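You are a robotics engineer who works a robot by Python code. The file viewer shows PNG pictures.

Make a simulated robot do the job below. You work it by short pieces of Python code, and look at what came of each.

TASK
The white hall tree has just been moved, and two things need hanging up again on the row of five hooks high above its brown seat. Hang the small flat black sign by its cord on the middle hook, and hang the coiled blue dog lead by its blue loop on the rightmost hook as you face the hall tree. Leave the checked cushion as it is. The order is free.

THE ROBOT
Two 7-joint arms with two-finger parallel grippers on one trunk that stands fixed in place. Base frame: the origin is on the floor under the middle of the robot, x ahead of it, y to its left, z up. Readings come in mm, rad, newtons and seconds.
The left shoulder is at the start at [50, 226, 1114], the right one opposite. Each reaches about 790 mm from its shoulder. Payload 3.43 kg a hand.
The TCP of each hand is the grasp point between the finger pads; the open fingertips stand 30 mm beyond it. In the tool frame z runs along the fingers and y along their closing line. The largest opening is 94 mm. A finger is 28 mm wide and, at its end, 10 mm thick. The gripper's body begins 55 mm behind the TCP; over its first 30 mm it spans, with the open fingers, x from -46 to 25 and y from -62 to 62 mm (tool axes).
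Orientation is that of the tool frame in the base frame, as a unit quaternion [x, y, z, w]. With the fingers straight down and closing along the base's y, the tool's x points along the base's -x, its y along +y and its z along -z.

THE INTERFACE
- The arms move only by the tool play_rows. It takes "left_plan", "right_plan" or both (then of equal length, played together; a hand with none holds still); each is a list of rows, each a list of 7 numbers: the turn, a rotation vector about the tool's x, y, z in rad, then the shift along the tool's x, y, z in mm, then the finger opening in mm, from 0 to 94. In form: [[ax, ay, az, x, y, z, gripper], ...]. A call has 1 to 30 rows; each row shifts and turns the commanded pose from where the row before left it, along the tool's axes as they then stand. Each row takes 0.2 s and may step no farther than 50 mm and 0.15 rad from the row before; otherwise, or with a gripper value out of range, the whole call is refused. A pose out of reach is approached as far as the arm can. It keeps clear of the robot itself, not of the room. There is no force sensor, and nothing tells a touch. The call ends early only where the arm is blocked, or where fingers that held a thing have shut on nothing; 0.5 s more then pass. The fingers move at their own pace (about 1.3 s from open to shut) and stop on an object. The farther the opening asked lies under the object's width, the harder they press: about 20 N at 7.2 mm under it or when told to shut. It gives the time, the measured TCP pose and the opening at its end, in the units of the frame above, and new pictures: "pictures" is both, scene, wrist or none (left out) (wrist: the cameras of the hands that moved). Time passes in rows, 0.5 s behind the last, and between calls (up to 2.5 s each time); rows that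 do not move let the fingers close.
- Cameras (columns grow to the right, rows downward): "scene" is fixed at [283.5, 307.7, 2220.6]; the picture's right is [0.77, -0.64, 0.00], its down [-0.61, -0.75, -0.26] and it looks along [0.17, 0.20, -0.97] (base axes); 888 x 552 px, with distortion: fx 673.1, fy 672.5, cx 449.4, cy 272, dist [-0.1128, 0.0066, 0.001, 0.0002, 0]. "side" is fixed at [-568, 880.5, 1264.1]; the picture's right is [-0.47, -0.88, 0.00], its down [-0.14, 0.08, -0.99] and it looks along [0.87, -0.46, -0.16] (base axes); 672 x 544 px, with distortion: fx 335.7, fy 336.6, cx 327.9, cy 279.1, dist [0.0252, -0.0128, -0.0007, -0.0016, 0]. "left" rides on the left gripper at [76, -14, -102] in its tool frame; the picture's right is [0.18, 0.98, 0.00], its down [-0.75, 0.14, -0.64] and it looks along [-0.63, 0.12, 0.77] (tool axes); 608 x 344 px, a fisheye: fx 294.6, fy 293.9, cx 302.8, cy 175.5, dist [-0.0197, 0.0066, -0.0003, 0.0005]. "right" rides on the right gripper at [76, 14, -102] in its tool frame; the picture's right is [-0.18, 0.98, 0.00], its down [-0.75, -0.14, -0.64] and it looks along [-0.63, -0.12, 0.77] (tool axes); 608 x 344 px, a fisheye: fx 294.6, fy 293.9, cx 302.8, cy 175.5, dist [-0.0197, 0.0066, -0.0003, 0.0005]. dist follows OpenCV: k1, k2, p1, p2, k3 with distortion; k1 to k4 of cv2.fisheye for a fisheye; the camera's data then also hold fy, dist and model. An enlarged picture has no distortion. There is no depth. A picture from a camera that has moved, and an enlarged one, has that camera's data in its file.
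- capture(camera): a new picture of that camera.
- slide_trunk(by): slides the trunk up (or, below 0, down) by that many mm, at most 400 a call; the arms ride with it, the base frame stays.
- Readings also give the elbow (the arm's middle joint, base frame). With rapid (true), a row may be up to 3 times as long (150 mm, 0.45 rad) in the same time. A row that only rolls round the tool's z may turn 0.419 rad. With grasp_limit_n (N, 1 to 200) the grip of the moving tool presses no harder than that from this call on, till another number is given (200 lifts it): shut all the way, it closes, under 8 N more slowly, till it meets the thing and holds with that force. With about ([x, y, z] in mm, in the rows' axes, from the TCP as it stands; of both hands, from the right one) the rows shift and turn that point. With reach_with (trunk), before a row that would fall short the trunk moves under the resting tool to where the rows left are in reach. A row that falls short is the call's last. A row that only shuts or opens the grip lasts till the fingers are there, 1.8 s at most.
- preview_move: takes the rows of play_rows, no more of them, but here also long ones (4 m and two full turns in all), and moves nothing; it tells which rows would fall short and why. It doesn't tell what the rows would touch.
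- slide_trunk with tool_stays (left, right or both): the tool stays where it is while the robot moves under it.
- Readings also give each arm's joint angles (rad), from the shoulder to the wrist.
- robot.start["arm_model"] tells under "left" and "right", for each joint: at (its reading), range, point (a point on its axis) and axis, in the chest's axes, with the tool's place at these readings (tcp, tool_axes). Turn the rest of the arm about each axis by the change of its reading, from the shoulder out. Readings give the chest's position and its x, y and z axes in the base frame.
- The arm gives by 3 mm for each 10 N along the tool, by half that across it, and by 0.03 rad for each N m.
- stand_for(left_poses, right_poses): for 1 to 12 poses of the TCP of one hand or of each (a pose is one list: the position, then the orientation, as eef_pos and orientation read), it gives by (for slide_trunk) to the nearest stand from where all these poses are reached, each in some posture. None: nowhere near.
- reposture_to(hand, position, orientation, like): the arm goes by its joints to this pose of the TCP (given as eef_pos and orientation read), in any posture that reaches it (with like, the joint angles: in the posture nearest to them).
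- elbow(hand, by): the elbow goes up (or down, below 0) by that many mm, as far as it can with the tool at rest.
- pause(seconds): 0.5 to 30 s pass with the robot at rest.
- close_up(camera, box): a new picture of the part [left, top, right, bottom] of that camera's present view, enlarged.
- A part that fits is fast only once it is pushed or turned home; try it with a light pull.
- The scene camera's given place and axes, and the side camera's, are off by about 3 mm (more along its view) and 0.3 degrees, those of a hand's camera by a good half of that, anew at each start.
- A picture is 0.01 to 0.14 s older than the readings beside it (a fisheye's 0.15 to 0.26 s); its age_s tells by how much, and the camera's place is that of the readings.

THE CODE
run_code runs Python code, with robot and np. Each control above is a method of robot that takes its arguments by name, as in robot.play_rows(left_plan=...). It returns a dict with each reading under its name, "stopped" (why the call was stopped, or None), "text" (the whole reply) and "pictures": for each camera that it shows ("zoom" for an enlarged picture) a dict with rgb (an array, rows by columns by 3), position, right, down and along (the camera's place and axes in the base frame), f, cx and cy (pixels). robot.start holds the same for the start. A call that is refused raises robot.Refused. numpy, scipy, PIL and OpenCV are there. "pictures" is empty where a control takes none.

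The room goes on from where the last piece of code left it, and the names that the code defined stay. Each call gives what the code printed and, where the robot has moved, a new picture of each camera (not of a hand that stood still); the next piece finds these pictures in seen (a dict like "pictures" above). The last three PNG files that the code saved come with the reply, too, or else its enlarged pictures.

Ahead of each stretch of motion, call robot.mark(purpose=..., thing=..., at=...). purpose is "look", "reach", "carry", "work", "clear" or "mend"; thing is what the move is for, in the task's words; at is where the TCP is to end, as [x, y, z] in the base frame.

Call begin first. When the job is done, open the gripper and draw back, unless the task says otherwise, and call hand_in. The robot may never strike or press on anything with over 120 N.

Request:
begin()

```text
The code runs in /workdir/runs/start0.
t: 0.0
left_eef_pos: [483.4, 226.3, 1292.8]
left_orientation: [-0.001, 1.0, 0.0, 0.0]
left_finger_gap: 94.1
left_joint angles: [2.508, 0.302, -2.244, 0.771, -0.744, 2.011, -2.794]
left_elbow: [234.3, 299.9, 1345.7]
right_eef_pos: [380.6, -226.4, 1292.0]
right_orientation: [0.001, 1.0, -0.001, 0.0]
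right_finger_gap: 94.1
right_joint angles: [-0.415, 2.56, 1.031, 1.33, 2.423, -1.981, 0.667]
right_elbow: [166.9, -380.6, 1351.9]
trunk travel left (down, up): [-141.0, 126.0]
chest position: [0.1, 0.0, 1112.8]
chest axes: [[1.0, 0.0, 0.0], [0.0, 1.0, 0.0], [0.0, 0.0, 1.0]]
at 0 s; pictures: scene, right, left, side
```

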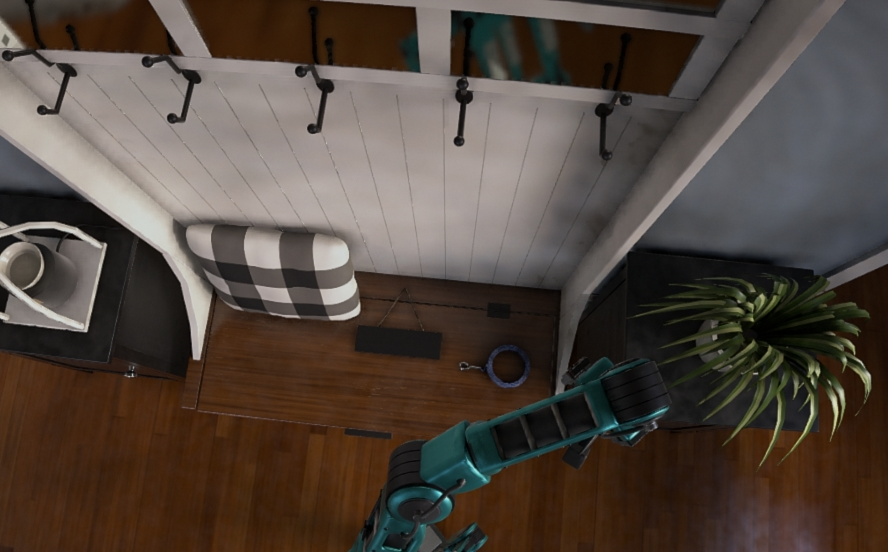

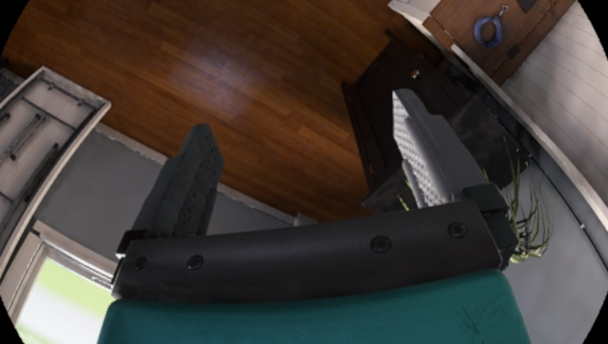

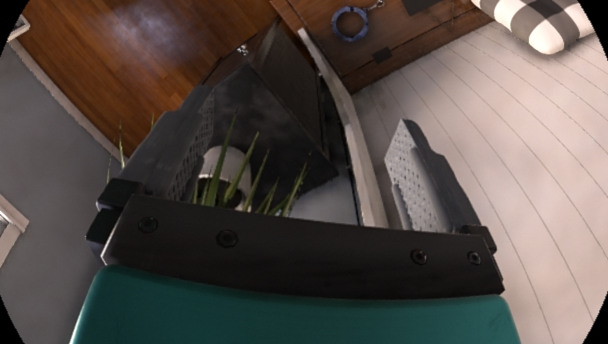

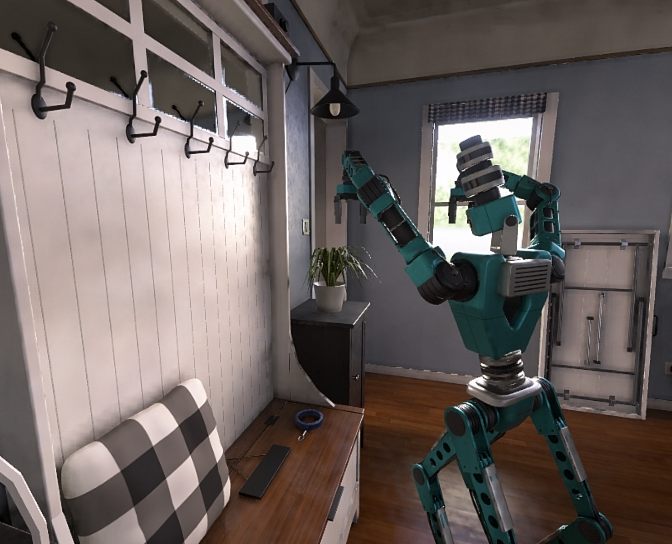

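```python
import json
s=robot.start
print(s.keys())
for k,v in s.items():
    if k not in('pictures','text'): print(k,v)
for c,p in s['pictures'].items():
    print(c,{k:v for k,v in p.items() if k!='rgb'})
from PIL import Image
r=robot.close_up(camera='scene',box=[330,270,550,410])
print({k:v for k,v in r['pictures']['zoom'].items() if k!='rgb'}, r['pictures']['zoom']['rgb'].shape)
z1=r['pictures']['zoom']
r=robot.close_up(camera='side',box=[210,390,350,510])
z2=r['pictures']['zoom']
print({k:v for k,v in r['pictures']['zoom'].items() if k!='rgb'}, r['pictures']['zoom']['rgb'].shape)
```

```text
dict_keys(['stopped', 'text', 't', 'left_eef_pos', 'left_orientation', 'left_finger_gap', 'left_joint angles', 'left_elbow', 'right_eef_pos', 'right_orientation', 'right_finger_gap', 'right_joint angles', 'right_elbow', 'trunk travel left (down, up)', 'chest position', 'chest axes', 'pictures', 'arm_model'])
stopped None
t 0.0
left_eef_pos [483.4, 226.3, 1292.8]
left_orientation [-0.001, 1.0, 0.0, 0.0]
left_finger_gap 94.1
left_joint angles [2.508, 0.302, -2.244, 0.771, -0.744, 2.011, -2.794]
left_elbow [234.3, 299.9, 1345.7]
right_eef_pos [380.6, -226.4, 1292.0]
right_orientation [0.001, 1.0, -0.001, 0.0]
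right_finger_gap 94.1
right_joint angles [-0.415, 2.56, 1.031, 1.33, 2.423, -1.981, 0.667]
right_elbow [166.9, -380.6, 1351.9]
trunk travel left (down, up) [-141.0, 126.0]
chest position [0.1, 0.0, 1112.8]
chest axes [[1.0, 0.0, 0.0], [0.0, 1.0, 0.0], [0.0, 0.0, 1.0]]
arm_model {'left': {'at': [2.50891, 0.30281, -2.24432, 0.77091, -0.74281, 2.00992, -2.7948], 'range': [[-1.15192, 2.96706], [-0.40143, 2.56563], [-2.56563, 2.56563], [0.03491, 2.51327], [-2.86234, 2.86234], [-2.00713, 2.00713], [-3.00197, 3.00197]], 'point': [[50.0, 161.2, 0.0], [50.0, 225.6, 0.0], [101.4, 252.8, 70.2], [234.3, 301.3, 230.2], [313.1, 287.3, 283.6], [483.3, 226.2, 368.8], [483.3, 226.1, 313.8]], 'axis': [[0.0, -1.0, 0.0], [-0.8064, 0.0, 0.5914], [-0.5645, -0.2982, -0.7697], [0.5203, 0.5954, -0.6122], [-0.8514, 0.306, -0.426], [0.3384, 0.941, -0.0004], [-0.0007, 0.0007, 1.0]], 'slides': [False, False, False, False, False, False, False], 'tcp': [483.4, 226.0, 178.8], 'tool_axes': [[-1.0, -0.0016, -0.0007], [-0.0016, 1.0, -0.0007], [0.0007, -0.0007, -1.0]]}, 'right': {'at': [-0.41469, 2.56005, 1.03149, 1.33029, 2.42182, -1.98182, 0.66619], 'range': [[-1.15192, 2.96706], [-0.40143, 2.56563], [-2.56563, 2.56563], [0.03491, 2.51327], [-2.86234, 2.86234], [-2.00713, 2.00713], [-3.00197, 3.00197]], 'point': [[50.0, -161.2, 0.0], [50.0, -225.6, 0.0], [80.7, -275.7, 69.7], [165.5, -378.2, 236.8], [236.7, -339.1, 288.3], [380.9, -226.0, 368.3], [380.9, -226.0, 313.3]], 'axis': [[0.0, -1.0, 0.0], [-0.9153, 0.0, 0.4029], [0.3366, -0.5494, 0.7648], [-0.6717, 0.4291, 0.6039], [0.7211, 0.5656, 0.4002], [0.617, -0.7869, 0.0003], [0.0008, 0.0003, -1.0]], 'slides': [False, False, False, False, False, False, False], 'tcp': [381.0, -225.9, 178.3], 'tool_axes': [[-1.0, 0.0012, -0.0008], [0.0012, 1.0, 0.0003], [0.0008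, 0.0003, -1.0]]}}
scene {'position': array([ 283.5,  307.7, 2220.6]), 'right': array([ 0.7717, -0.636 ,  0.    ]), 'down': array([-0.6142, -0.7452, -0.2597]), 'along': array([ 0.1652,  0.2004, -0.9657]), 'f': 673.1, 'cx': 449.4, 'cy': 272.0, 'fy': 672.5, 'dist': array([-0.1128,  0.0066,  0.001 ,  0.0002,  0.    ]), 'model': 'radial', 'age_s': 0.095}
right {'position': array([ 303.8, -212.3, 1393.7]), 'right': array([0.1852, 0.9827, 0.0023]), 'down': array([ 0.7535, -0.1434,  0.6417]), 'along': array([ 0.6309, -0.1171, -0.767 ]), 'f': 294.6, 'cx': 302.8, 'cy': 175.5, 'fy': 293.9, 'dist': array([-0.0197,  0.0066, -0.0003,  0.0005]), 'model': 'fisheye', 'age_s': 0.189}
left {'position': array([ 408.1,  211.3, 1394.9]), 'right': array([-0.1857,  0.9826, -0.    ]), 'down': array([0.7525, 0.1423, 0.6431]), 'along': array([ 0.6319,  0.1194, -0.7658]), 'f': 294.6, 'cx': 302.8, 'cy': 175.5, 'fy': 293.9, 'dist': array([-0.0197,  0.0066, -0.0003,  0.0005]), 'model': 'fisheye', 'age_s': 0.206}
side {'position': array([-568. ,  880.5, 1264.1]), 'right': array([-0.4685, -0.8835,  0.    ]), 'down': array([-0.1436,  0.0761, -0.9867]), 'along': array([ 0.8717, -0.4623, -0.1625]), 'f': 335.7, 'cx': 327.9, 'cy': 279.1, 'fy': 336.6, 'dist': array([ 0.0252, -0.0128, -0.0007, -0.0016,  0.    ]), 'model': 'radial', 'age_s': 0.093}
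{'position': array([ 283.5,  307.7, 2220.6]), 'right': array([ 0.7717, -0.636 ,  0.    ]), 'down': array([-0.6142, -0.7452, -0.2597]), 'along': array([ 0.1652,  0.2004, -0.9657]), 'f': 2617.8, 'cx': 481.2, 'cy': 7.8, 'age_s': 0.095} (549, 888, 3)
{'position': array([-568. ,  880.5, 1264.1]), 'right': array([-0.4685, -0.8835,  0.    ]), 'down': array([-0.1436,  0.0761, -0.9867]), 'along': array([ 0.8717, -0.4623, -0.1625]), 'f': 1540.5, 'cx': 553.5, 'cy': -505.1, 'age_s': 0.093} (544, 672, 3)
at 0 s; pictures: 002_zoom.png, 003_zoom.png
```

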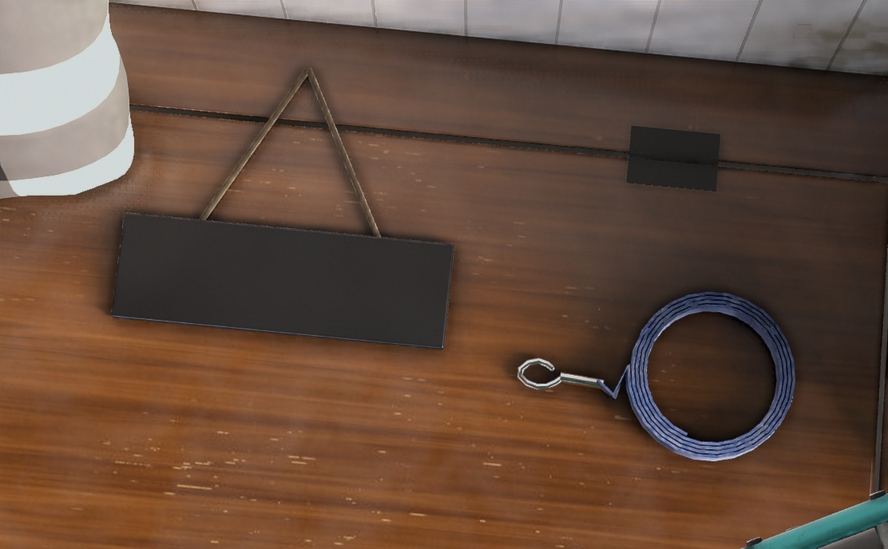

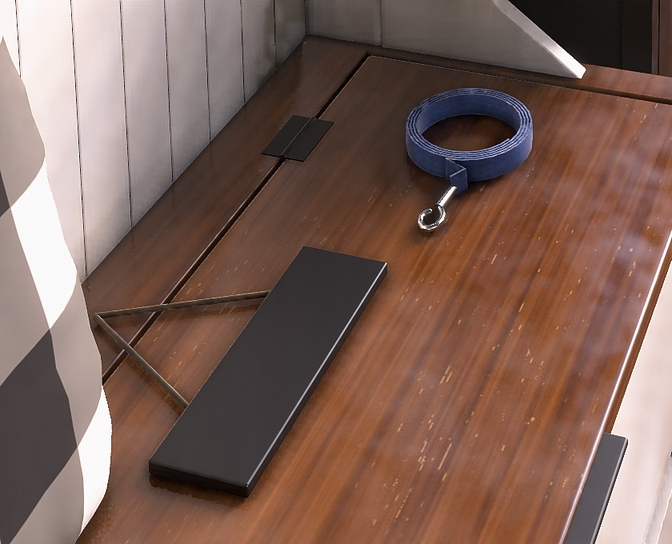

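```python
import cv2
from scipy.spatial.transform import Rotation as Rot
def ray(p,u,v):
    if 'dist' in p:
        K=np.array([[p['f'],0,p['cx']],[0,p['fy'],p['cy']],[0,0,1]])
        pt=np.array([[[u,v]]],float)
        if p['model']=='fisheye': x,y=cv2.fisheye.undistortPoints(pt,K,np.array(p['dist']))[0,0]
        else: x,y=cv2.undistortPoints(pt,K,np.array(p['dist']))[0,0]
    else:
        x=(u-p['cx'])/p['f']; y=(v-p['cy'])/p['f']
    d=x*p['right']+y*p['down']+p['along']
    return np.array(p['position'],float),d/np.linalg.norm(d)
def tri(*rs):
    A=np.zeros((3,3));b=np.zeros(3)
    for o,d in rs:
        M=np.eye(3)-np.outer(d,d);A+=M;b+=M@o
    X=np.linalg.solve(A,b)
    return X,[round(float(np.linalg.norm(np.cross(X-o,d))),1) for o,d in rs]
def onz(r,z):
    o,d=r;return o+d*(z-o[2])/d[2]
def proj(p,X):
    X=np.atleast_2d(np.array(X,float))-p['position']
    c=np.stack([X@p['right'],X@p['down'],X@p['along']],1)
    if 'dist' in p:
        K=np.array([[p['f'],0,p['cx']],[0,p['fy'],p['cy']],[0,0,1]])
        if p['model']=='fisheye': return cv2.fisheye.projectPoints(c[:,None,:],np.zeros(3),np.zeros(3),K,np.array(p['dist']))[0][:,0]
        return cv2.projectPoints(c,np.zeros(3),np.zeros(3),K,np.array(p['dist']))[0][:,0]
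    return np.stack([p['cx']+p['f']*c[:,0]/c[:,2],p['cy']+p['f']*c[:,1]/c[:,2]],1)
np.set_printoptions(precision=1,suppress=True)
pts={'sign back right':((453,245),(304,247)),'sign front right':((443,347),(387,263)),'sign front left':((111,316),(247,486)),'sign back left':((124,213),(149,462)),'apex':((309,70),(97,316)),'cordR':((378,237),(270,294)),'cordL':((204,218),(186,405)),'ring':((711,375),(470,120)),'clip':((538,374),(431,218))}
for k,(a,b) in pts.items(): print(k,tri(ray(z1,*a),ray(z2,*b)))
def zoom(cam,box):
    return robot.close_up(camera=cam,box=box)['pictures']['zoom']
h3s=zoom('scene',[245,45,395,145]); h5s=zoom('scene',[540,75,690,175]); hside=zoom('side',[170,90,290,190])
```

```text
sign back right (array([458.8, 549.9, 510. ]), [0.6, 0.6])
sign front right (array([410.9, 501.6, 510.8]), [0.4, 0.4])
sign front left (array([255.8, 655.8, 511.1]), [0.4, 0.4])
sign back left (array([303.9, 704.5, 510.4]), [0.0, 0.0])
apex (array([459.8, 704.1, 506.4]), [0.4, 0.4])
cordR (array([424.5, 586.8, 505.9]), [1.3, 1.3])
cordL (array([343.3, 669.8, 507.6]), [1.2, 1.2])
ring (array([532.3, 376.3, 525.3]), [1.0, 1.0])
clip (array([448. , 449.3, 508.3]), [0.9, 0.9])
at 0 s; pictures: 004_zoom.png, 005_zoom.png, 006_zoom.png
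```

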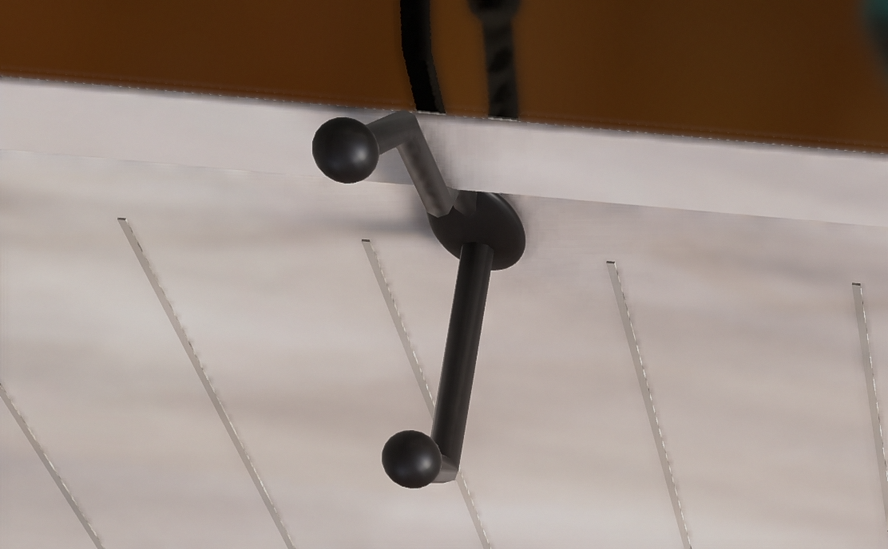

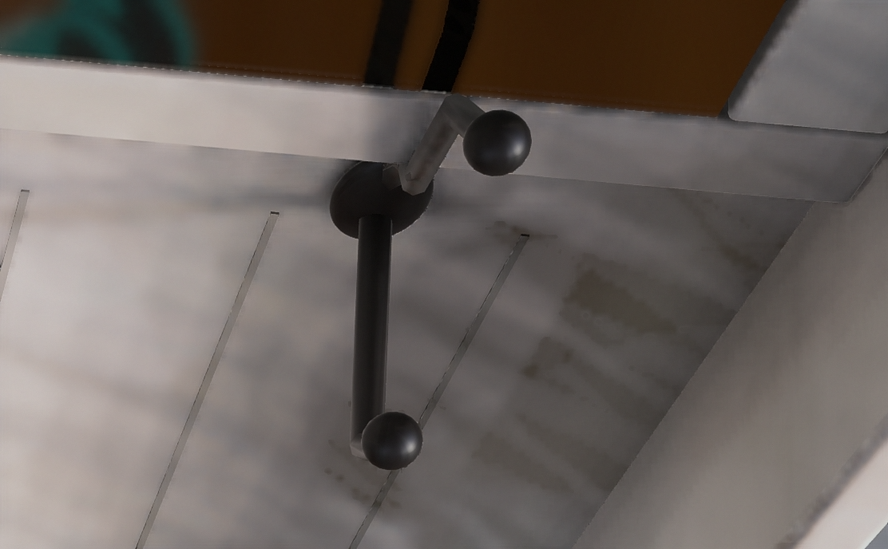

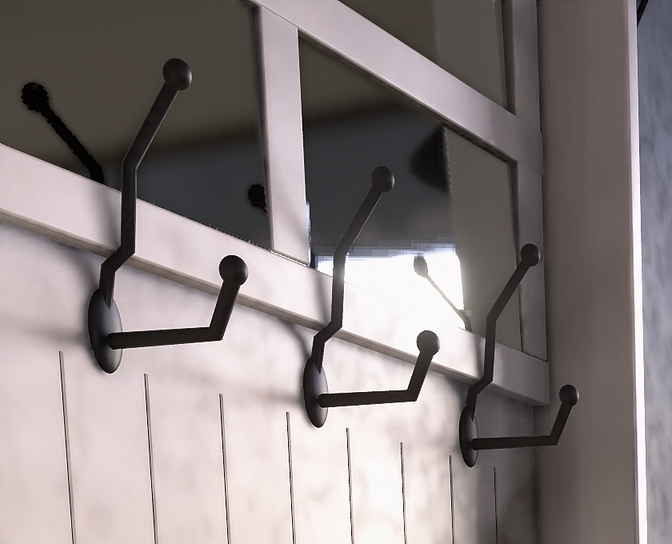

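```python
H={}
for k,(p,a,b) in {'3 lowball':(h3s,(411,459),(233,269)),'3 upball':(h3s,(345,149),(177,73)),'3 bend':(h3s,(447,470),(216,334)),'3 root':(h3s,(477,248),(110,341)),'3 upbend':(h3s,(408,125),(129,165)),
 '5 lowball':(h5s,(392,440),(568,395)),'5 upball':(h5s,(497,142),(529,254)),'5 bend':(h5s,(366,445),(554,440)),'5 root':(h5s,(375,220),(473,443)),'5 upbend':(h5s,(456,108),(491,317))}.items():
    H[k],e=tri(ray(p,*a),ray(hside,*b));print(k,H[k],e)
d=H['5 lowball']-H['3 lowball'];print(d,np.degrees(np.arctan2(d[1],d[0])))
d=H['5 upball']-H['3 upball'];print(d,np.degrees(np.arctan2(d[1],d[0])))
zs=zoom('scene',[345,280,455,370]); zr=zoom('scene',[450,335,550,400]); zr2=zoom('side',[280,400,340,450])
```

```text
3 lowball [ 397.1  711.5 1478.2] [2.0, 2.0]
3 upball [ 415.1  729.3 1568.1] [2.0, 2.0]
3 bend [ 406.5  719.3 1449.3] [2.1, 2.1]
3 root [ 447.9  762.9 1449.2] [2.1, 2.1]
3 upbend [ 437.2  750.3 1529.6] [2.3, 2.3]
5 lowball [ 652.   456.5 1478.6] [2.7, 2.7]
5 upball [ 669.9  474.4 1568.7] [3.1, 3.1]
5 bend [ 660.1  464.7 1450.5] [2.3, 2.3]
5 root [ 702.1  507.2 1450.8] [2.8, 2.8]
5 upbend [ 690.8  495.3 1531. ] [2.8, 2.8]
[ 254.9 -255.     0.5] -45.00365406913162
[ 254.8 -254.9    0.6] -45.01129234290975
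at 0 s; pictures: 007_zoom.png, 008_zoom.png, 009_zoom.png
```

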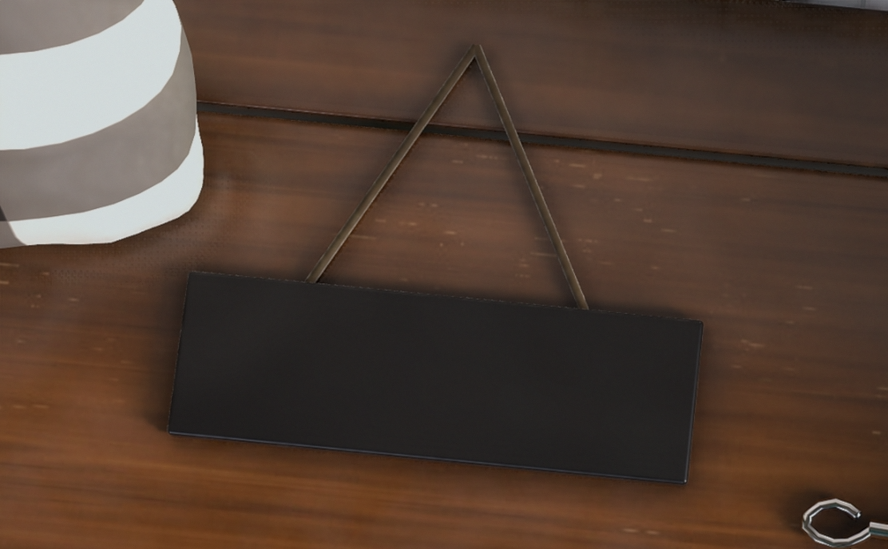

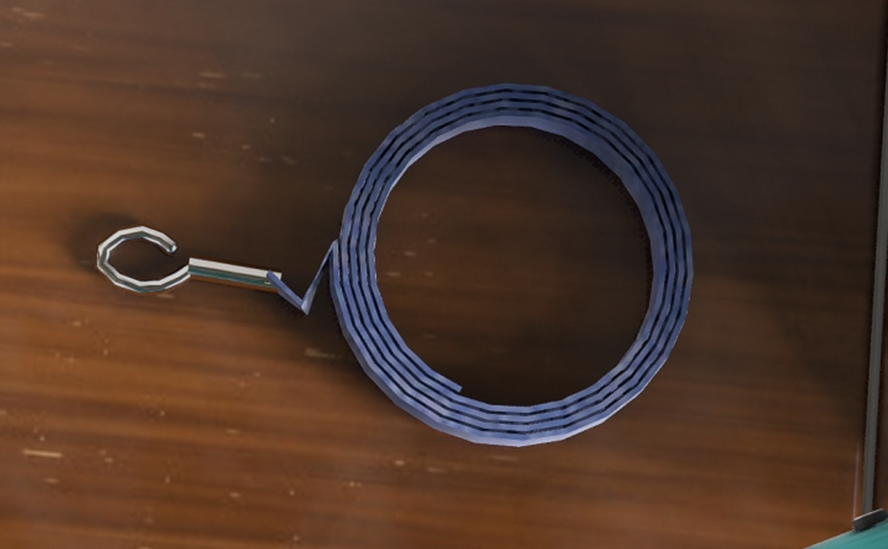

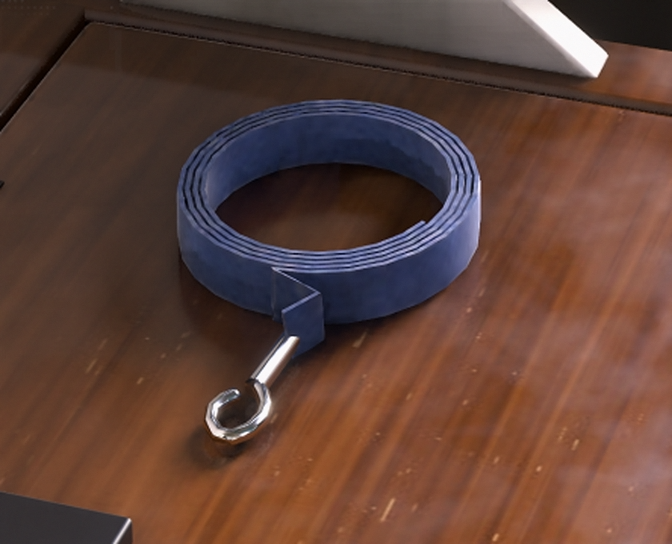

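```python
U=np.array([1,-1,0])/2**.5;N=np.array([1,1,0])/2**.5;Z=np.array([0,0,1.])
B=np.stack([U,N,Z],1)
def h(X): return np.array(X)@B
def w(u,n,z): return B@np.array([u,n,z],float)
for k in H: print(k,h(H[k]))
for k,(a,b) in pts.items(): print(k,h(tri(ray(z1,*a),ray(z2,*b))[0]))
za=zoom('scene',[160,190,620,460]); zb=zoom('side',[40,330,380,544]); zc=zoom('side',[300,120,480,300])
```

```text
3 lowball [-222.3  783.9 1478.2]
3 upball [-222.2  809.2 1568.1]
3 bend [-221.2  796.  1449.3]
3 root [-222.7  856.1 1449.2]
3 upbend [-221.4  839.7 1529.6]
5 lowball [ 138.2  783.8 1478.6]
5 upball [ 138.2  809.1 1568.7]
5 bend [ 138.2  795.3 1450.5]
5 root [ 137.9  855.1 1450.8]
5 upbend [ 138.2  838.7 1531. ]
sign back right [-64.4 713.2 510. ]
sign front right [-64.1 645.3 510.8]
sign front left [-282.8  644.6  511.1]
sign back left [-283.3  713.1  510.4]
apex [-172.8  823.   506.4]
cordR [-114.8  715.2  505.9]
cordL [-230.9  716.4  507.6]
ring [110.3 642.5 525.3]
clip [ -0.9 634.5 508.3]
at 0 s; pictures: 010_zoom.png, 011_zoom.png, 012_zoom.png
```

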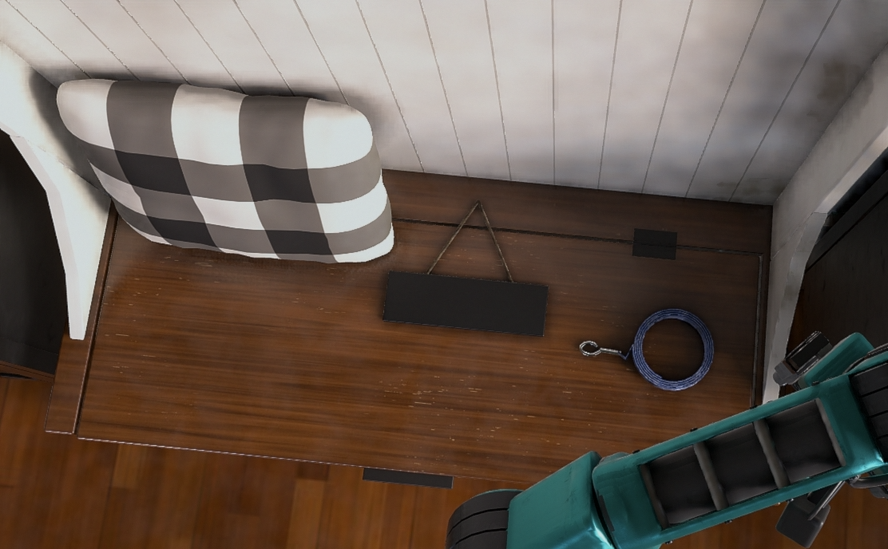

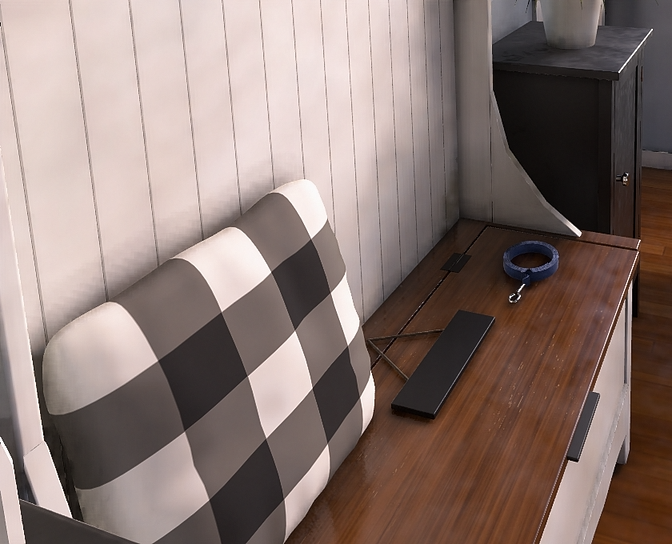

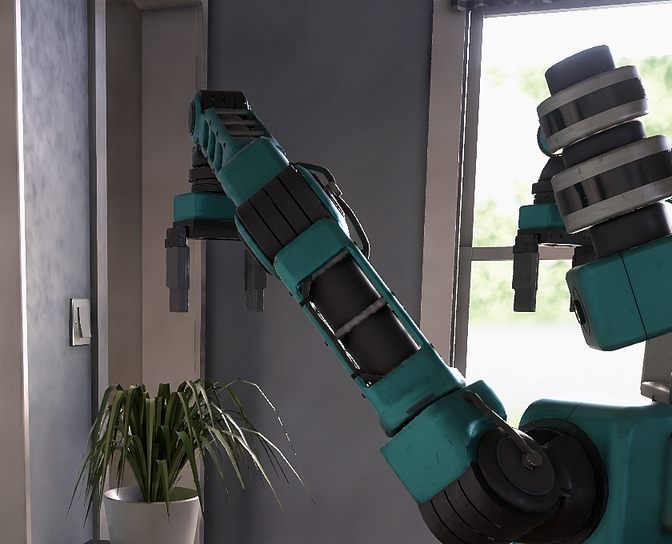

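```python
def T(p,a,q,b):
    X,e=tri(ray(p,*a),ray(q,*b));return h(X),e
print('seat back right corner',T(za,(772,207),zb,(461,218)))
print('panel tip',T(za,(763,402),zb,(579,236)))
print('hinge',T(z1,(627,183),z2,(304,161)),T(z1,(716,191),z2,(333,122)),T(z1,(631,126),z2,(262,153)),T(z1,(720,134),z2,(294,116)))
print('cushion top right',T(za,(360,112),zb,(305,183)))
# side panel outline on plane u=const
def onplane(r,ax,val):
    o,d=r;return o+d*(val-o@ax)/(d@ax)
for px in [(579,236),(545,203),(515,160),(495,120),(488,90),(488,10)]:
    print(px,h(onplane(ray(zb,*px),U,235)))
for px in [(540,400),(635,400),(632,50)]:
    print(px,h(onplane(ray(hside,*px),U,235)))
# sign thickness
print('sign fl top/bottom',h(onplane(ray(z2,247,486),U,-282.8)),h(onplane(ray(z2,247,497),U,-282.8)))
print('sign bl top/bottom',h(onplane(ray(z2,149,462),U,-283.3)),h(onplane(ray(z2,150,474),U,-283.3)))
for px in [(693,265),(338,265),(512,83),(515,445),(662,265),(376,265),(512,115),(515,405),(140,260),(275,280)]:
    print('ring',px,h(onz(ray(zr,*px),523)))
for px in [(177,190),(480,185),(330,100),(330,272),(330,112),(330,251)]:
    print('ring side',px,h(onz(ray(zr2,*px),523)))
print('fold', T(zr,(305,313),zr2,(320,292)),T(zr,(335,241),zr2,(273,268)),T(zr,(461,387),zr2,(423,222)))
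print('ring bottom',h(onplane(ray(zr2,330,272),U,56)),h(onplane(ray(zr2,333,324),U,56)))

AM=s['arm_model']['left']
q0=np.array(AM['at']);RNG=np.array(AM['range']);PT=np.array(AM['point']);AX=np.array(AM['axis']);AX/=np.linalg.norm(AX,axis=1)[:,None]
def fk(q,cz):
    R=np.eye(3);t=np.zeros(3);P=[]
    for i in range(7):
        P.append(R@PT[i]+t)
        Ri=Rot.from_rotvec(AX[i]*(q[i]-q0[i])).as_matrix()
        t=R@(PT[i]-Ri@PT[i])+t;R=R@Ri
    off=np.array([0,0,cz])
    return R@np.array(AM['tcp'])+t+off,R@np.array(AM['tool_axes']).T,np.array(P)+off
np.set_printoptions(precision=2,suppress=True)
print(fk(np.zeros(7),0))
```

```text
seat back right corner (array([235.1, 855.1, 503.1]), [0.3, 0.3])
panel tip (array([237.5, 584.2, 504.6]), [1.1, 1.1])
hinge (array([ 46.8, 767.6, 502.6]), [0.9, 0.9]) (array([106.1, 768.3, 503.2]), [1.4, 1.4]) (array([ 46.3, 806.5, 503. ]), [0.9, 0.9]) (array([106.3, 806.8, 502. ]), [0.7, 0.7])
cushion top right (array([-288.7,  834.6,  834. ]), [3.0, 3.0])
(579, 236) [235.  582.3 506.2]
(545, 203) [235.  657.6 569.1]
(515, 160) [235.  724.7 657.1]
(495, 120) [235.  769.2 741.5]
(488, 90) [235.  784.  806.5]
(488, 10) [235.  780.4 979.9]
(540, 400) [ 235.   856.1 1495.3]
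(635, 400) [ 235.   781.5 1491.7]
(632, 50) [ 235.   778.6 1723.4]
sign fl top/bottom [-282.8  645.1  511. ] [-282.8  645.4  503.3]
sign bl top/bottom [-283.3  713.1  510.4] [-283.3  712.8  502. ]
ring (693, 265) [165.2 646.  523. ]
ring (338, 265) [ 58.6 635.7 523. ]
ring (512, 83) [106.8 695.8 523. ]
ring (515, 445) [115.7 587.3 523. ]
ring (662, 265) [155.9 645.1 523. ]
ring (376, 265) [ 70.  636.8 523. ]
ring (512, 115) [107.5 686.1 523. ]
ring (515, 405) [114.8 599.1 523. ]
ring (140, 260) [ -0.9 631.5 523. ]
ring (275, 280) [ 40.1 629.4 523. ]
ring side (177, 190) [ 89.6 693.8 523. ]
ring side (480, 185) [124.1 592.2 523. ]
ring side (330, 100) [160.7 662.3 523. ]
ring side (330, 272) [ 59.1 625.  523. ]
ring side (330, 112) [153.1 659.5 523. ]
ring side (330, 251) [ 70.6 629.2 523. ]
fold (array([ 49.4, 622.7, 521.8]), [2.2, 2.2]) (array([ 56.9, 643.9, 522.2]), [1.0, 1.0]) (array([ 98.1, 603.9, 522. ]), [0.9, 0.9])
ring bottom [ 56.  623.9 525.1] [ 56.  622.9 506. ]
(array([  50.07,  225.6 , -787.82]), array([[-1., -0., -0.],
       [-0.,  1.,  0.],
       [ 0.,  0., -1.]]), array([[  50.  ,  161.2 ,    0.  ],
       [  50.  ,  225.6 ,    0.  ],
       [  50.06,  225.62,  -91.16],
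       [  70.07,  225.55, -303.79],
       [  50.11,  225.58, -397.92],
       [  50.05,  225.53, -597.82],
       [  50.06,  225.6 , -652.82]]))
at 0 s; pictures: none, as the robot has not moved
```

```python
from scipy.interpolate import PchipInterpolator
from scipy.spatial.transform import Slerp
def frame(y,z):
    z=np.array(z,float);z/=np.linalg.norm(z);y=np.array(y,float);y=y-z*(y@z);y/=np.linalg.norm(y)
    return np.stack([np.cross(y,z),y,z],1)
def pose(p,R): return [float(x) for x in p]+[float(x) for x in Rot.from_matrix(R).as_quat()]
def ikstep(q,p,R,cz,it=30):
    for _ in range(it):
        pp,RR,_P=fk(q,cz)
        e=np.r_[(p-pp)/300,Rot.from_matrix(R@RR.T).as_rotvec()]
        J=np.zeros((6,7))
        for i in range(7):
            d=q.copy();d[i]+=1e-5;p2,R2,_P=fk(d,cz)
            J[:,i]=np.r_[(p2-pp)/300,Rot.from_matrix(R2@RR.T).as_rotvec()]/1e-5
        if np.linalg.norm(e)<1e-3:break
        q=np.clip(q+J.T@np.linalg.solve(J@J.T+1e-3*np.eye(6),e),RNG[:,0],RNG[:,1])
    return q,np.linalg.norm(e)
def simpath(q,wps):
    for (p0,R0,c0),(p1,R1,c1) in zip(wps[:-1],wps[1:]):
        sl=Slerp([0,1],Rot.from_matrix([R0,R1]));em=0
        for t in np.linspace(0,1,16)[1:]:
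            q,e=ikstep(q,p0+(p1-p0)*t,sl(t).as_matrix(),c0+(c1-c0)*t);em=max(e,em)
        print('  ',h(p1),q,round(em,3),h(fk(q,c1)[2][3]))
    return q
P0=np.array(s['left_eef_pos']);R0=Rot.from_quat(s['left_orientation']).as_matrix()
for ang in (90,135):
    y=np.cos(np.radians(ang))*U+np.sin(np.radians(ang))*N
    Rg=frame(y,-Z)
    # object map: -U -> -Z ; -Z -> N
    M=frame(-Z,N)@frame(-U,-Z).T
    print(ang)
    simpath(q0.copy(),[(P0,R0,1113),(w(111,690,538),Rg,973),(w(100,600,1000),Slerp([0,1],Rot.from_matrix([Rg,M@Rg]))(.5).as_matrix(),1100),(w(90,810,1450),M@Rg,1238),(w(90,700,1420),M@Rg,1238),(w(-174,679,533),frame(N,-Z),973),(w(-200,620,950),frame(N+Z,N-Z),1050),(w(-222,800,1380),frame(Z,N),1113)])
print(robot.stand_for(left_poses=[pose(w(111,690,538),frame(N,-Z))])['text'])
print(robot.stand_for(left_poses=[pose(w(111,593,538),frame(N,-Z))])['text'])
print(robot.stand_for(left_poses=[pose(w(-174,679,533),frame(N,-Z))])['text'])
print(robot.stand_for(left_poses=[pose(w(90,810,1470),frame(-U,N))])['text'])
print(robot.stand_for(left_poses=[pose(w(-174,679,533),frame(N,-Z)),pose(w(-222,800,1380),frame(Z,N))])['text'])
```

```text
90
   [111. 690. 538.] [ 1.12  0.45 -1.49  0.29 -1.57  1.14 -3.  ] 1.106 [-26.22 455.8  850.46]
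   [ 100.  600. 1000.] [ 2.17  1.26 -2.16  2.14 -2.25  1.19 -2.25] 0.846 [-256.68  463.79 1153.08]
   [  90.  810. 1450.] [ 2.23  0.83 -1.97  1.17 -2.64  1.1  -1.87] 0.0 [-149.32  470.13 1365.64]
   [  90.  700. 1420.] [ 2.33  0.97 -1.98  1.71 -2.69  1.48 -1.75] 0.0 [-194.99  464.77 1359.78]
   [-174.  679.  533.] [ 0.59  1.22 -1.09  0.98 -1.56  1.02 -3.  ] 1.245 [-268.25  445.33  877.06]
   [-200.  620.  950.] [ 0.25  2.54 -0.95  2.22 -2.29  0.35 -2.91] 1.144 [-289.88  291.07 1286.6 ]
   [-222.  800. 1380.] [ 0.05  2.57 -0.64  1.28 -2.18  0.1  -3.  ] 0.182 [-246.37  320.81 1361.8 ]
135
   [111. 690. 538.] [ 1.14  0.42 -1.7   0.22 -1.35  1.12 -3.  ] 0.362 [-15.79 452.35 851.96]
   [ 100.  600. 1000.] [ 1.73  1.3  -1.65  2.14 -2.29  1.29 -1.56] 0.069 [-257.71  468.12 1114.01]
   [  90.  810. 1450.] [ 1.96  0.86 -1.48  1.17 -2.84  1.17 -1.28] 0.0 [-139.16  487.59 1320.39]
   [  90.  700. 1420.] [ 1.96  1.01 -1.48  1.71 -2.86  1.55 -1.16] 0.0 [-181.24  485.83 1307.15]
   [-174.  679.  533.] [ 0.58  1.22 -1.08  0.98 -1.57  1.02 -3.  ] 1.245 [-268.49  444.86  876.2 ]
   [-200.  620.  950.] [ 0.25  2.54 -0.95  2.22 -2.29  0.35 -2.91] 1.144 [-289.88  291.07 1286.6 ]
   [-222.  800. 1380.] [ 0.05  2.57 -0.64  1.28 -2.18  0.1  -3.  ] 0.182 [-246.37  320.81 1361.8 ]
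by: None
by: -100.0
by: -100.0
by: 100.0
by: -100.0
at 0 s; pictures: scene, side
```

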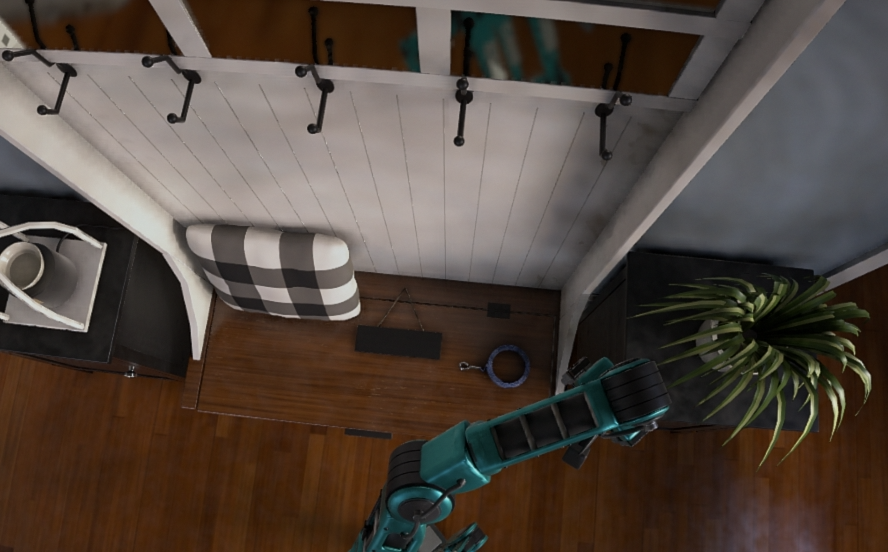

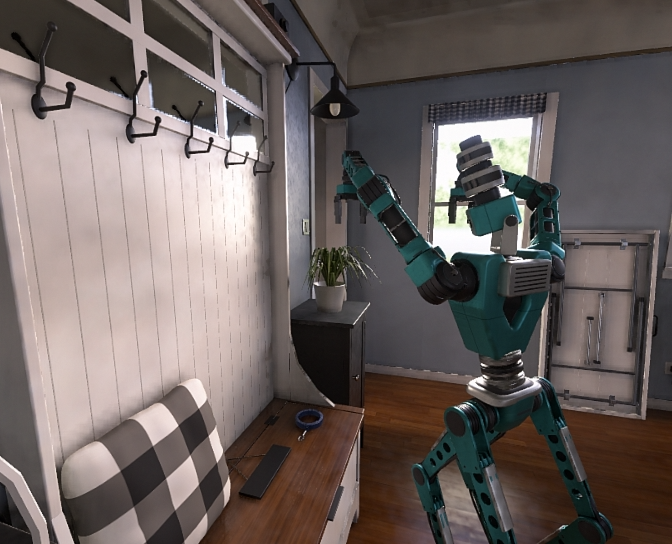

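```python
def dirv(a): return np.cos(np.radians(a))*U+np.sin(np.radians(a))*N
RC=w(111.5,641.5,512)
ang=230
Rg=frame(dirv(ang),-Z)
M=frame(-Z,N)@frame(dirv(185),-Z).T
Rh=M@Rg
Pg=RC+48.7*dirv(ang);Pg[2]=536
print(h(Pg),B.T@Rh)
mid=lambda A,Bb,t=.5:Slerp([0,1],Rot.from_matrix([A,Bb]))(t).as_matrix()
Rs=frame(-N,-Z);Rsh=frame(-Z,N)
simpath(q0.copy(),[(P0,R0,1113),(P0-[0,0,140],R0,973),(Pg+[0,0,120],Rg,973),(Pg,Rg,973),(w(100,640,900),mid(Rg,Rh),973),(w(173,690,1173),Rh,973),(w(173,690,1423),Rh,1223),(w(173,800,1423),Rh,1223),(w(173,800,1377),Rh,1223),(w(173,700,1377),Rh,1223),(w(173,700,1127),Rh,973),(w(-174,679,650),Rs,973),(w(-174,679,533),Rs,973),(w(-200,650,950),mid(Rs,Rsh),973),(w(-222,700,1380),Rsh,973),(w(-222,800,1380),Rsh,973)])
print(robot.stand_for(left_poses=[pose(Pg,Rg)])['text'])
print(robot.stand_for(left_poses=[pose(w(173,800,1425),Rh)])['text'])
def mkrows(p0,R0,poses,grips):
    rows=[];p=np.array(p0,float);R=R0
    for (pp,RR),g in zip(poses,grips):
        rows.append([float(x) for x in np.r_[Rot.from_matrix(R.T@RR).as_rotvec(),R.T@(pp-p),g]]);p=pp;R=RR
    return rows
def path(wps,step=42,astep=0.13,ramp=3,nmin=1):
    # smooth path through waypoints (p,R,g), eased at both ends
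    d=[0]
    for a,b in zip(wps[:-1],wps[1:]):
        d.append(d[-1]+max(np.linalg.norm(b[0]-a[0])/step,Rot.from_matrix(a[1].T@b[1]).magnitude()/astep,1e-3))
    d=np.array(d)
    fp=PchipInterpolator(d,[h(x[0]) for x in wps]);fr=Slerp(d,Rot.from_matrix([x[1] for x in wps]))
    tt=np.linspace(0,d[-1],600);PP=fp(tt);RR=fr(tt)
    ds=np.maximum(np.linalg.norm(np.diff(PP,axis=0),axis=1)/step,(RR[:-1].inv()*RR[1:]).magnitude()/astep)+1e-9
    S=np.r_[0,np.cumsum(ds)]
    n=nmin
    while True:
        v=np.array([min(1,(i+1)/(ramp+1),(n-i)/(ramp+1)) for i in range(n)])
        if v.sum()>=S[-1]:break
        n+=1
    ts=np.clip(np.interp(np.cumsum(v)/v.sum()*S[-1],S,tt),0,d[-1])
    poses=[(B@fp(t),fr(t).as_matrix()) for t in ts]
    return mkrows(wps[0][0],wps[0][1],poses,np.interp(ts,d,[x[2] for x in wps]))
rows=path([(P0-[0,0,140],R0,94),(Pg+[0,0,120],Rg,40),(Pg,Rg,40)])
print(len(rows));print(robot.preview_move(left_plan=rows)['text'])
```

```text
[ 80.2  604.19 536.  ] [[ 0.71  0.71  0.  ]
 [-0.    0.    1.  ]
 [ 0.71 -0.71  0.  ]]
   [ 181.8   501.83 1152.8 ] [ 2.52  0.29 -2.27  0.76 -0.72  2.01 -2.81] 0.004 [ -46.31  376.39 1204.69]
   [ 80.2  604.19 656.  ] [ 1.9   0.81 -2.57  1.45 -1.17  0.88 -1.11] 0.001 [-125.1   494.54 1026.75]
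   [ 80.2  604.19 536.  ] [ 1.52  0.69 -2.5   1.17 -1.12  0.7  -1.19] 0.0 [-83.39 495.35 945.74]
   [100. 640. 900.] [ 2.48  1.13 -2.48  1.98 -2.09  1.03  0.08] 0.001 [-245.13  455.57 1073.48]
   [ 173.  690. 1173.] [ 2.44  0.61 -2.26  1.47 -2.46  1.39  0.79] 0.0 [-113.71  432.71 1162.78]
   [ 173.  690. 1423.] [ 2.44  0.61 -2.26  1.47 -2.46  1.39  0.79] 0.0 [-113.71  432.71 1412.78]
   [ 173.  800. 1423.] [ 2.25  0.54 -2.27  0.96 -2.45  1.04  0.67] 0.001 [ -70.58  448.94 1381.97]
   [ 173.  800. 1377.] [ 2.22  0.58 -2.3   1.08 -2.53  1.08  0.8 ] 0.0 [ -79.19  457.73 1369.88]
   [ 173.  700. 1377.] [ 2.38  0.64 -2.29  1.53 -2.53  1.4   0.89] 0.0 [-113.76  444.79 1396.57]
   [ 173.  700. 1127.] [ 2.38  0.64 -2.29  1.53 -2.53  1.4   0.89] 0.0 [-113.76  444.79 1146.57]
   [-174.  679.  650.] [ 2.    1.41 -2.57  1.27 -1.31  1.05 -1.02] 0.001 [-291.24  449.21  982.46]
   [-174.  679.  533.] [ 1.4   1.15 -2.46  0.97 -0.87  0.72 -1.25] 0.001 [-223.32  480.22  935.05]
   [-200.  650.  950.] [ 2.32  1.94 -1.69  2.04 -2.13  1.64 -0.88] 0.001 [-375.3   355.12  910.16]
   [-222.  700. 1380.] [ 2.63  1.15 -1.33  1.15 -2.48  1.36 -1.37] 0.0 [-267.46  431.85 1099.52]
   [-222.  800. 1380.] [ 2.56  0.9  -1.33  0.49 -2.42  0.97 -1.57] 0.001 [-207.98  430.45 1146.7 ]
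by: -100.0
by: 100.0
19
every row is in reach
at 0 s; pictures: scene, side
```

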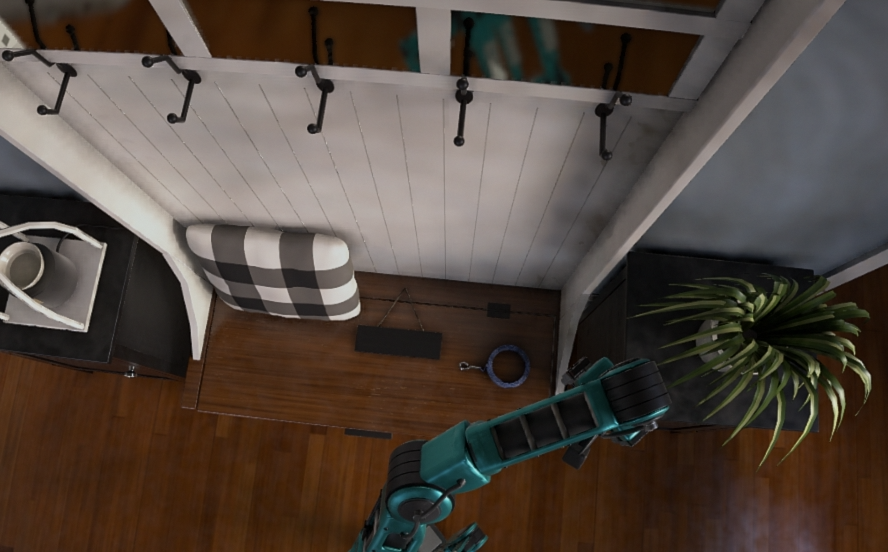

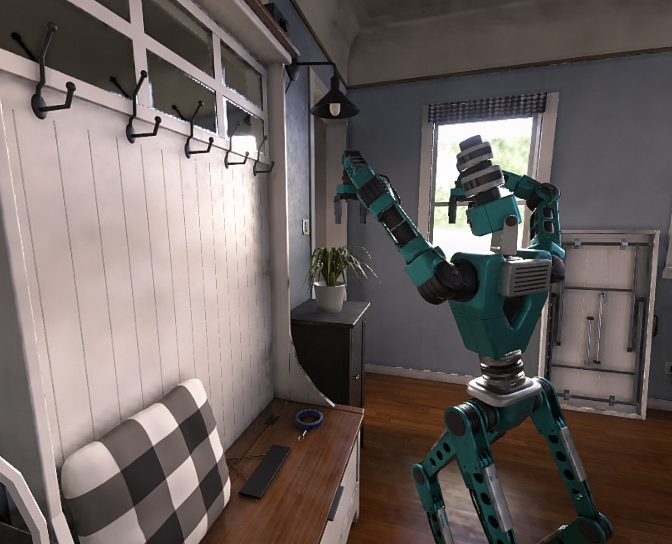

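```python
def st(r):
    global last
    last=r
    print('stopped:',r['stopped'],'| t',r['t'],'| tcp(u,n,z)',h(r['left_eef_pos']),'gap',r['left_finger_gap'],'q',r['left_joint angles'],'elbow',h(r['left_elbow']),'chest',r['chest position'],r['trunk travel left (down, up)'])
    return r
def cur(): return np.array(last['left_eef_pos']),Rot.from_quat(last['left_orientation']).as_matrix()
L=lambda p:[float(x) for x in p]
robot.mark(purpose='reach',thing='coiled blue dog lead',at=L(Pg))
st(robot.slide_trunk(by=-110))
p,R=cur()
pre=Pg+[0,0,65]
rows=path([(p,R,94),(Pg+[0,0,130],Rg,40),(pre,Rg,40)],step=46,astep=.14)
pv=robot.preview_move(left_plan=rows+[[0,0,0,0,0,65,40]])['text'];print(len(rows),pv)
if 'every row is in reach' in pv:
    r=st(robot.play_rows(left_plan=rows,pictures='none'))
    print(h(pre),Rot.from_matrix(cur()[1].T@Rg).as_rotvec()*1000)
```

```text
stopped: None | t 1.9 | tcp(u,n,z) [ 182.5   501.98 1182.9 ] gap 94.1 q [2.508, 0.3, -2.248, 0.766, -0.74, 2.011, -2.798] elbow [ -45.4   377.17 1232.5 ] chest [0.8, -0.1, 1003.5] [-31.0, 236.0]
17 every row is in reach
stopped: None | t 5.7 | tcp(u,n,z) [ 79.05 603.3  600.1 ] gap 39.8 q [1.456, 0.855, -2.152, 1.276, -1.431, 0.909, -1.086] elbow [-129.75  494.48  969.6 ] chest [0.9, -0.1, 1003.6] [-31.0, 236.0]
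[ 80.2  604.19 601.  ] [ 0.12 -2.83  1.85]
at 6 s; pictures: scene, right, left, side
```

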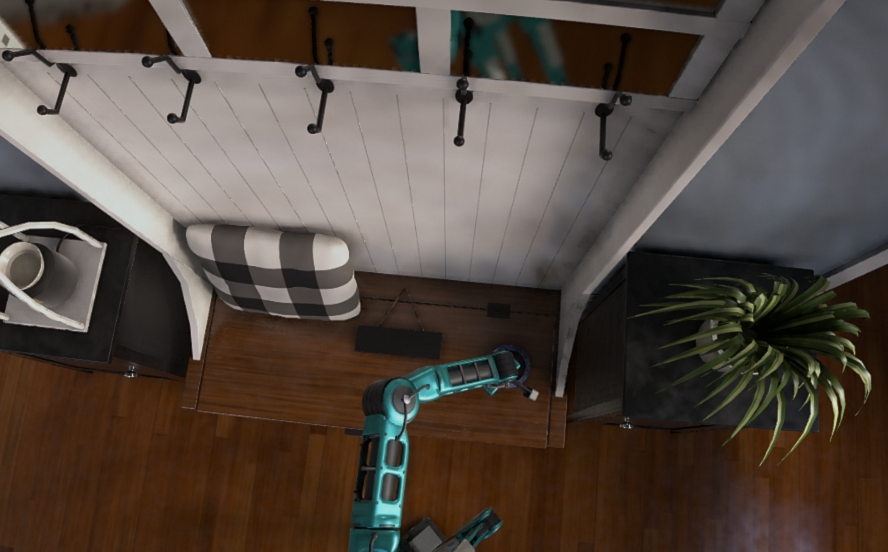

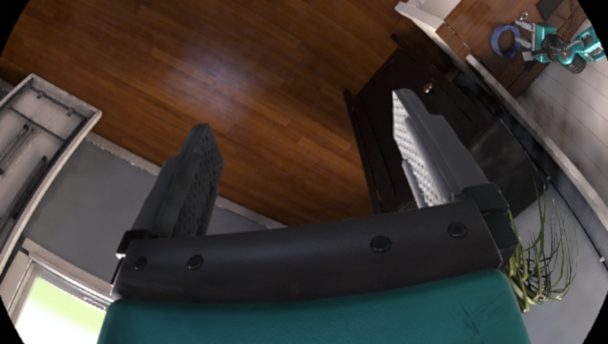

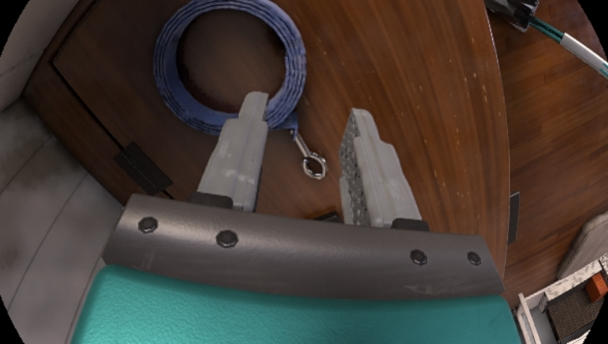

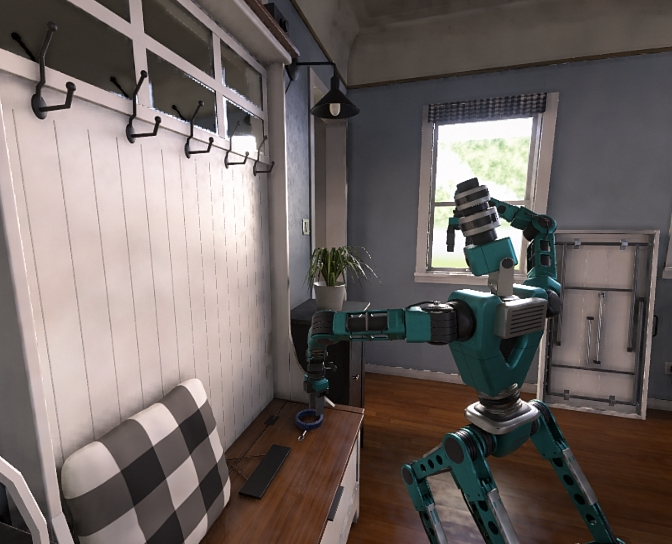

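```python
def overlay(p,sets,name,sc=2):
    im=cv2.resize(np.ascontiguousarray(p['rgb']),None,fx=sc,fy=sc,interpolation=cv2.INTER_CUBIC)
    for X,col in sets:
        for u,v in proj(p,X):
            cv2.circle(im,(int(round((u+.5)*sc-.5)),int(round((v+.5)*sc-.5))),2 if sc>1 else 1,col,-1)
    Image.fromarray(im).save(name)
circ=lambda c,r:[c+r*dirv(a) for a in range(0,360,10)]
p,R=cur()
tips=[p+R@np.array([x,y,30]) for x in(-7,0,7) for y in(-20,20)]
sets=[(circ(w(111.5,641.5,522),54),(255,0,0)),(circ(w(111.5,641.5,522),43.5),(255,255,0)),([w(-.9,634.5,510)],(0,255,0)),(tips,(0,255,255))]
overlay(seen['left'],sets,'a.png')
zl=zoom('left',[130,0,400,200]);overlay(zl,sets,'b.png')
zz=zoom('side',[270,365,360,450]);overlay(zz,sets,'c.png')
```

```text
at 6 s; pictures: a.png, b.png, c.png
```

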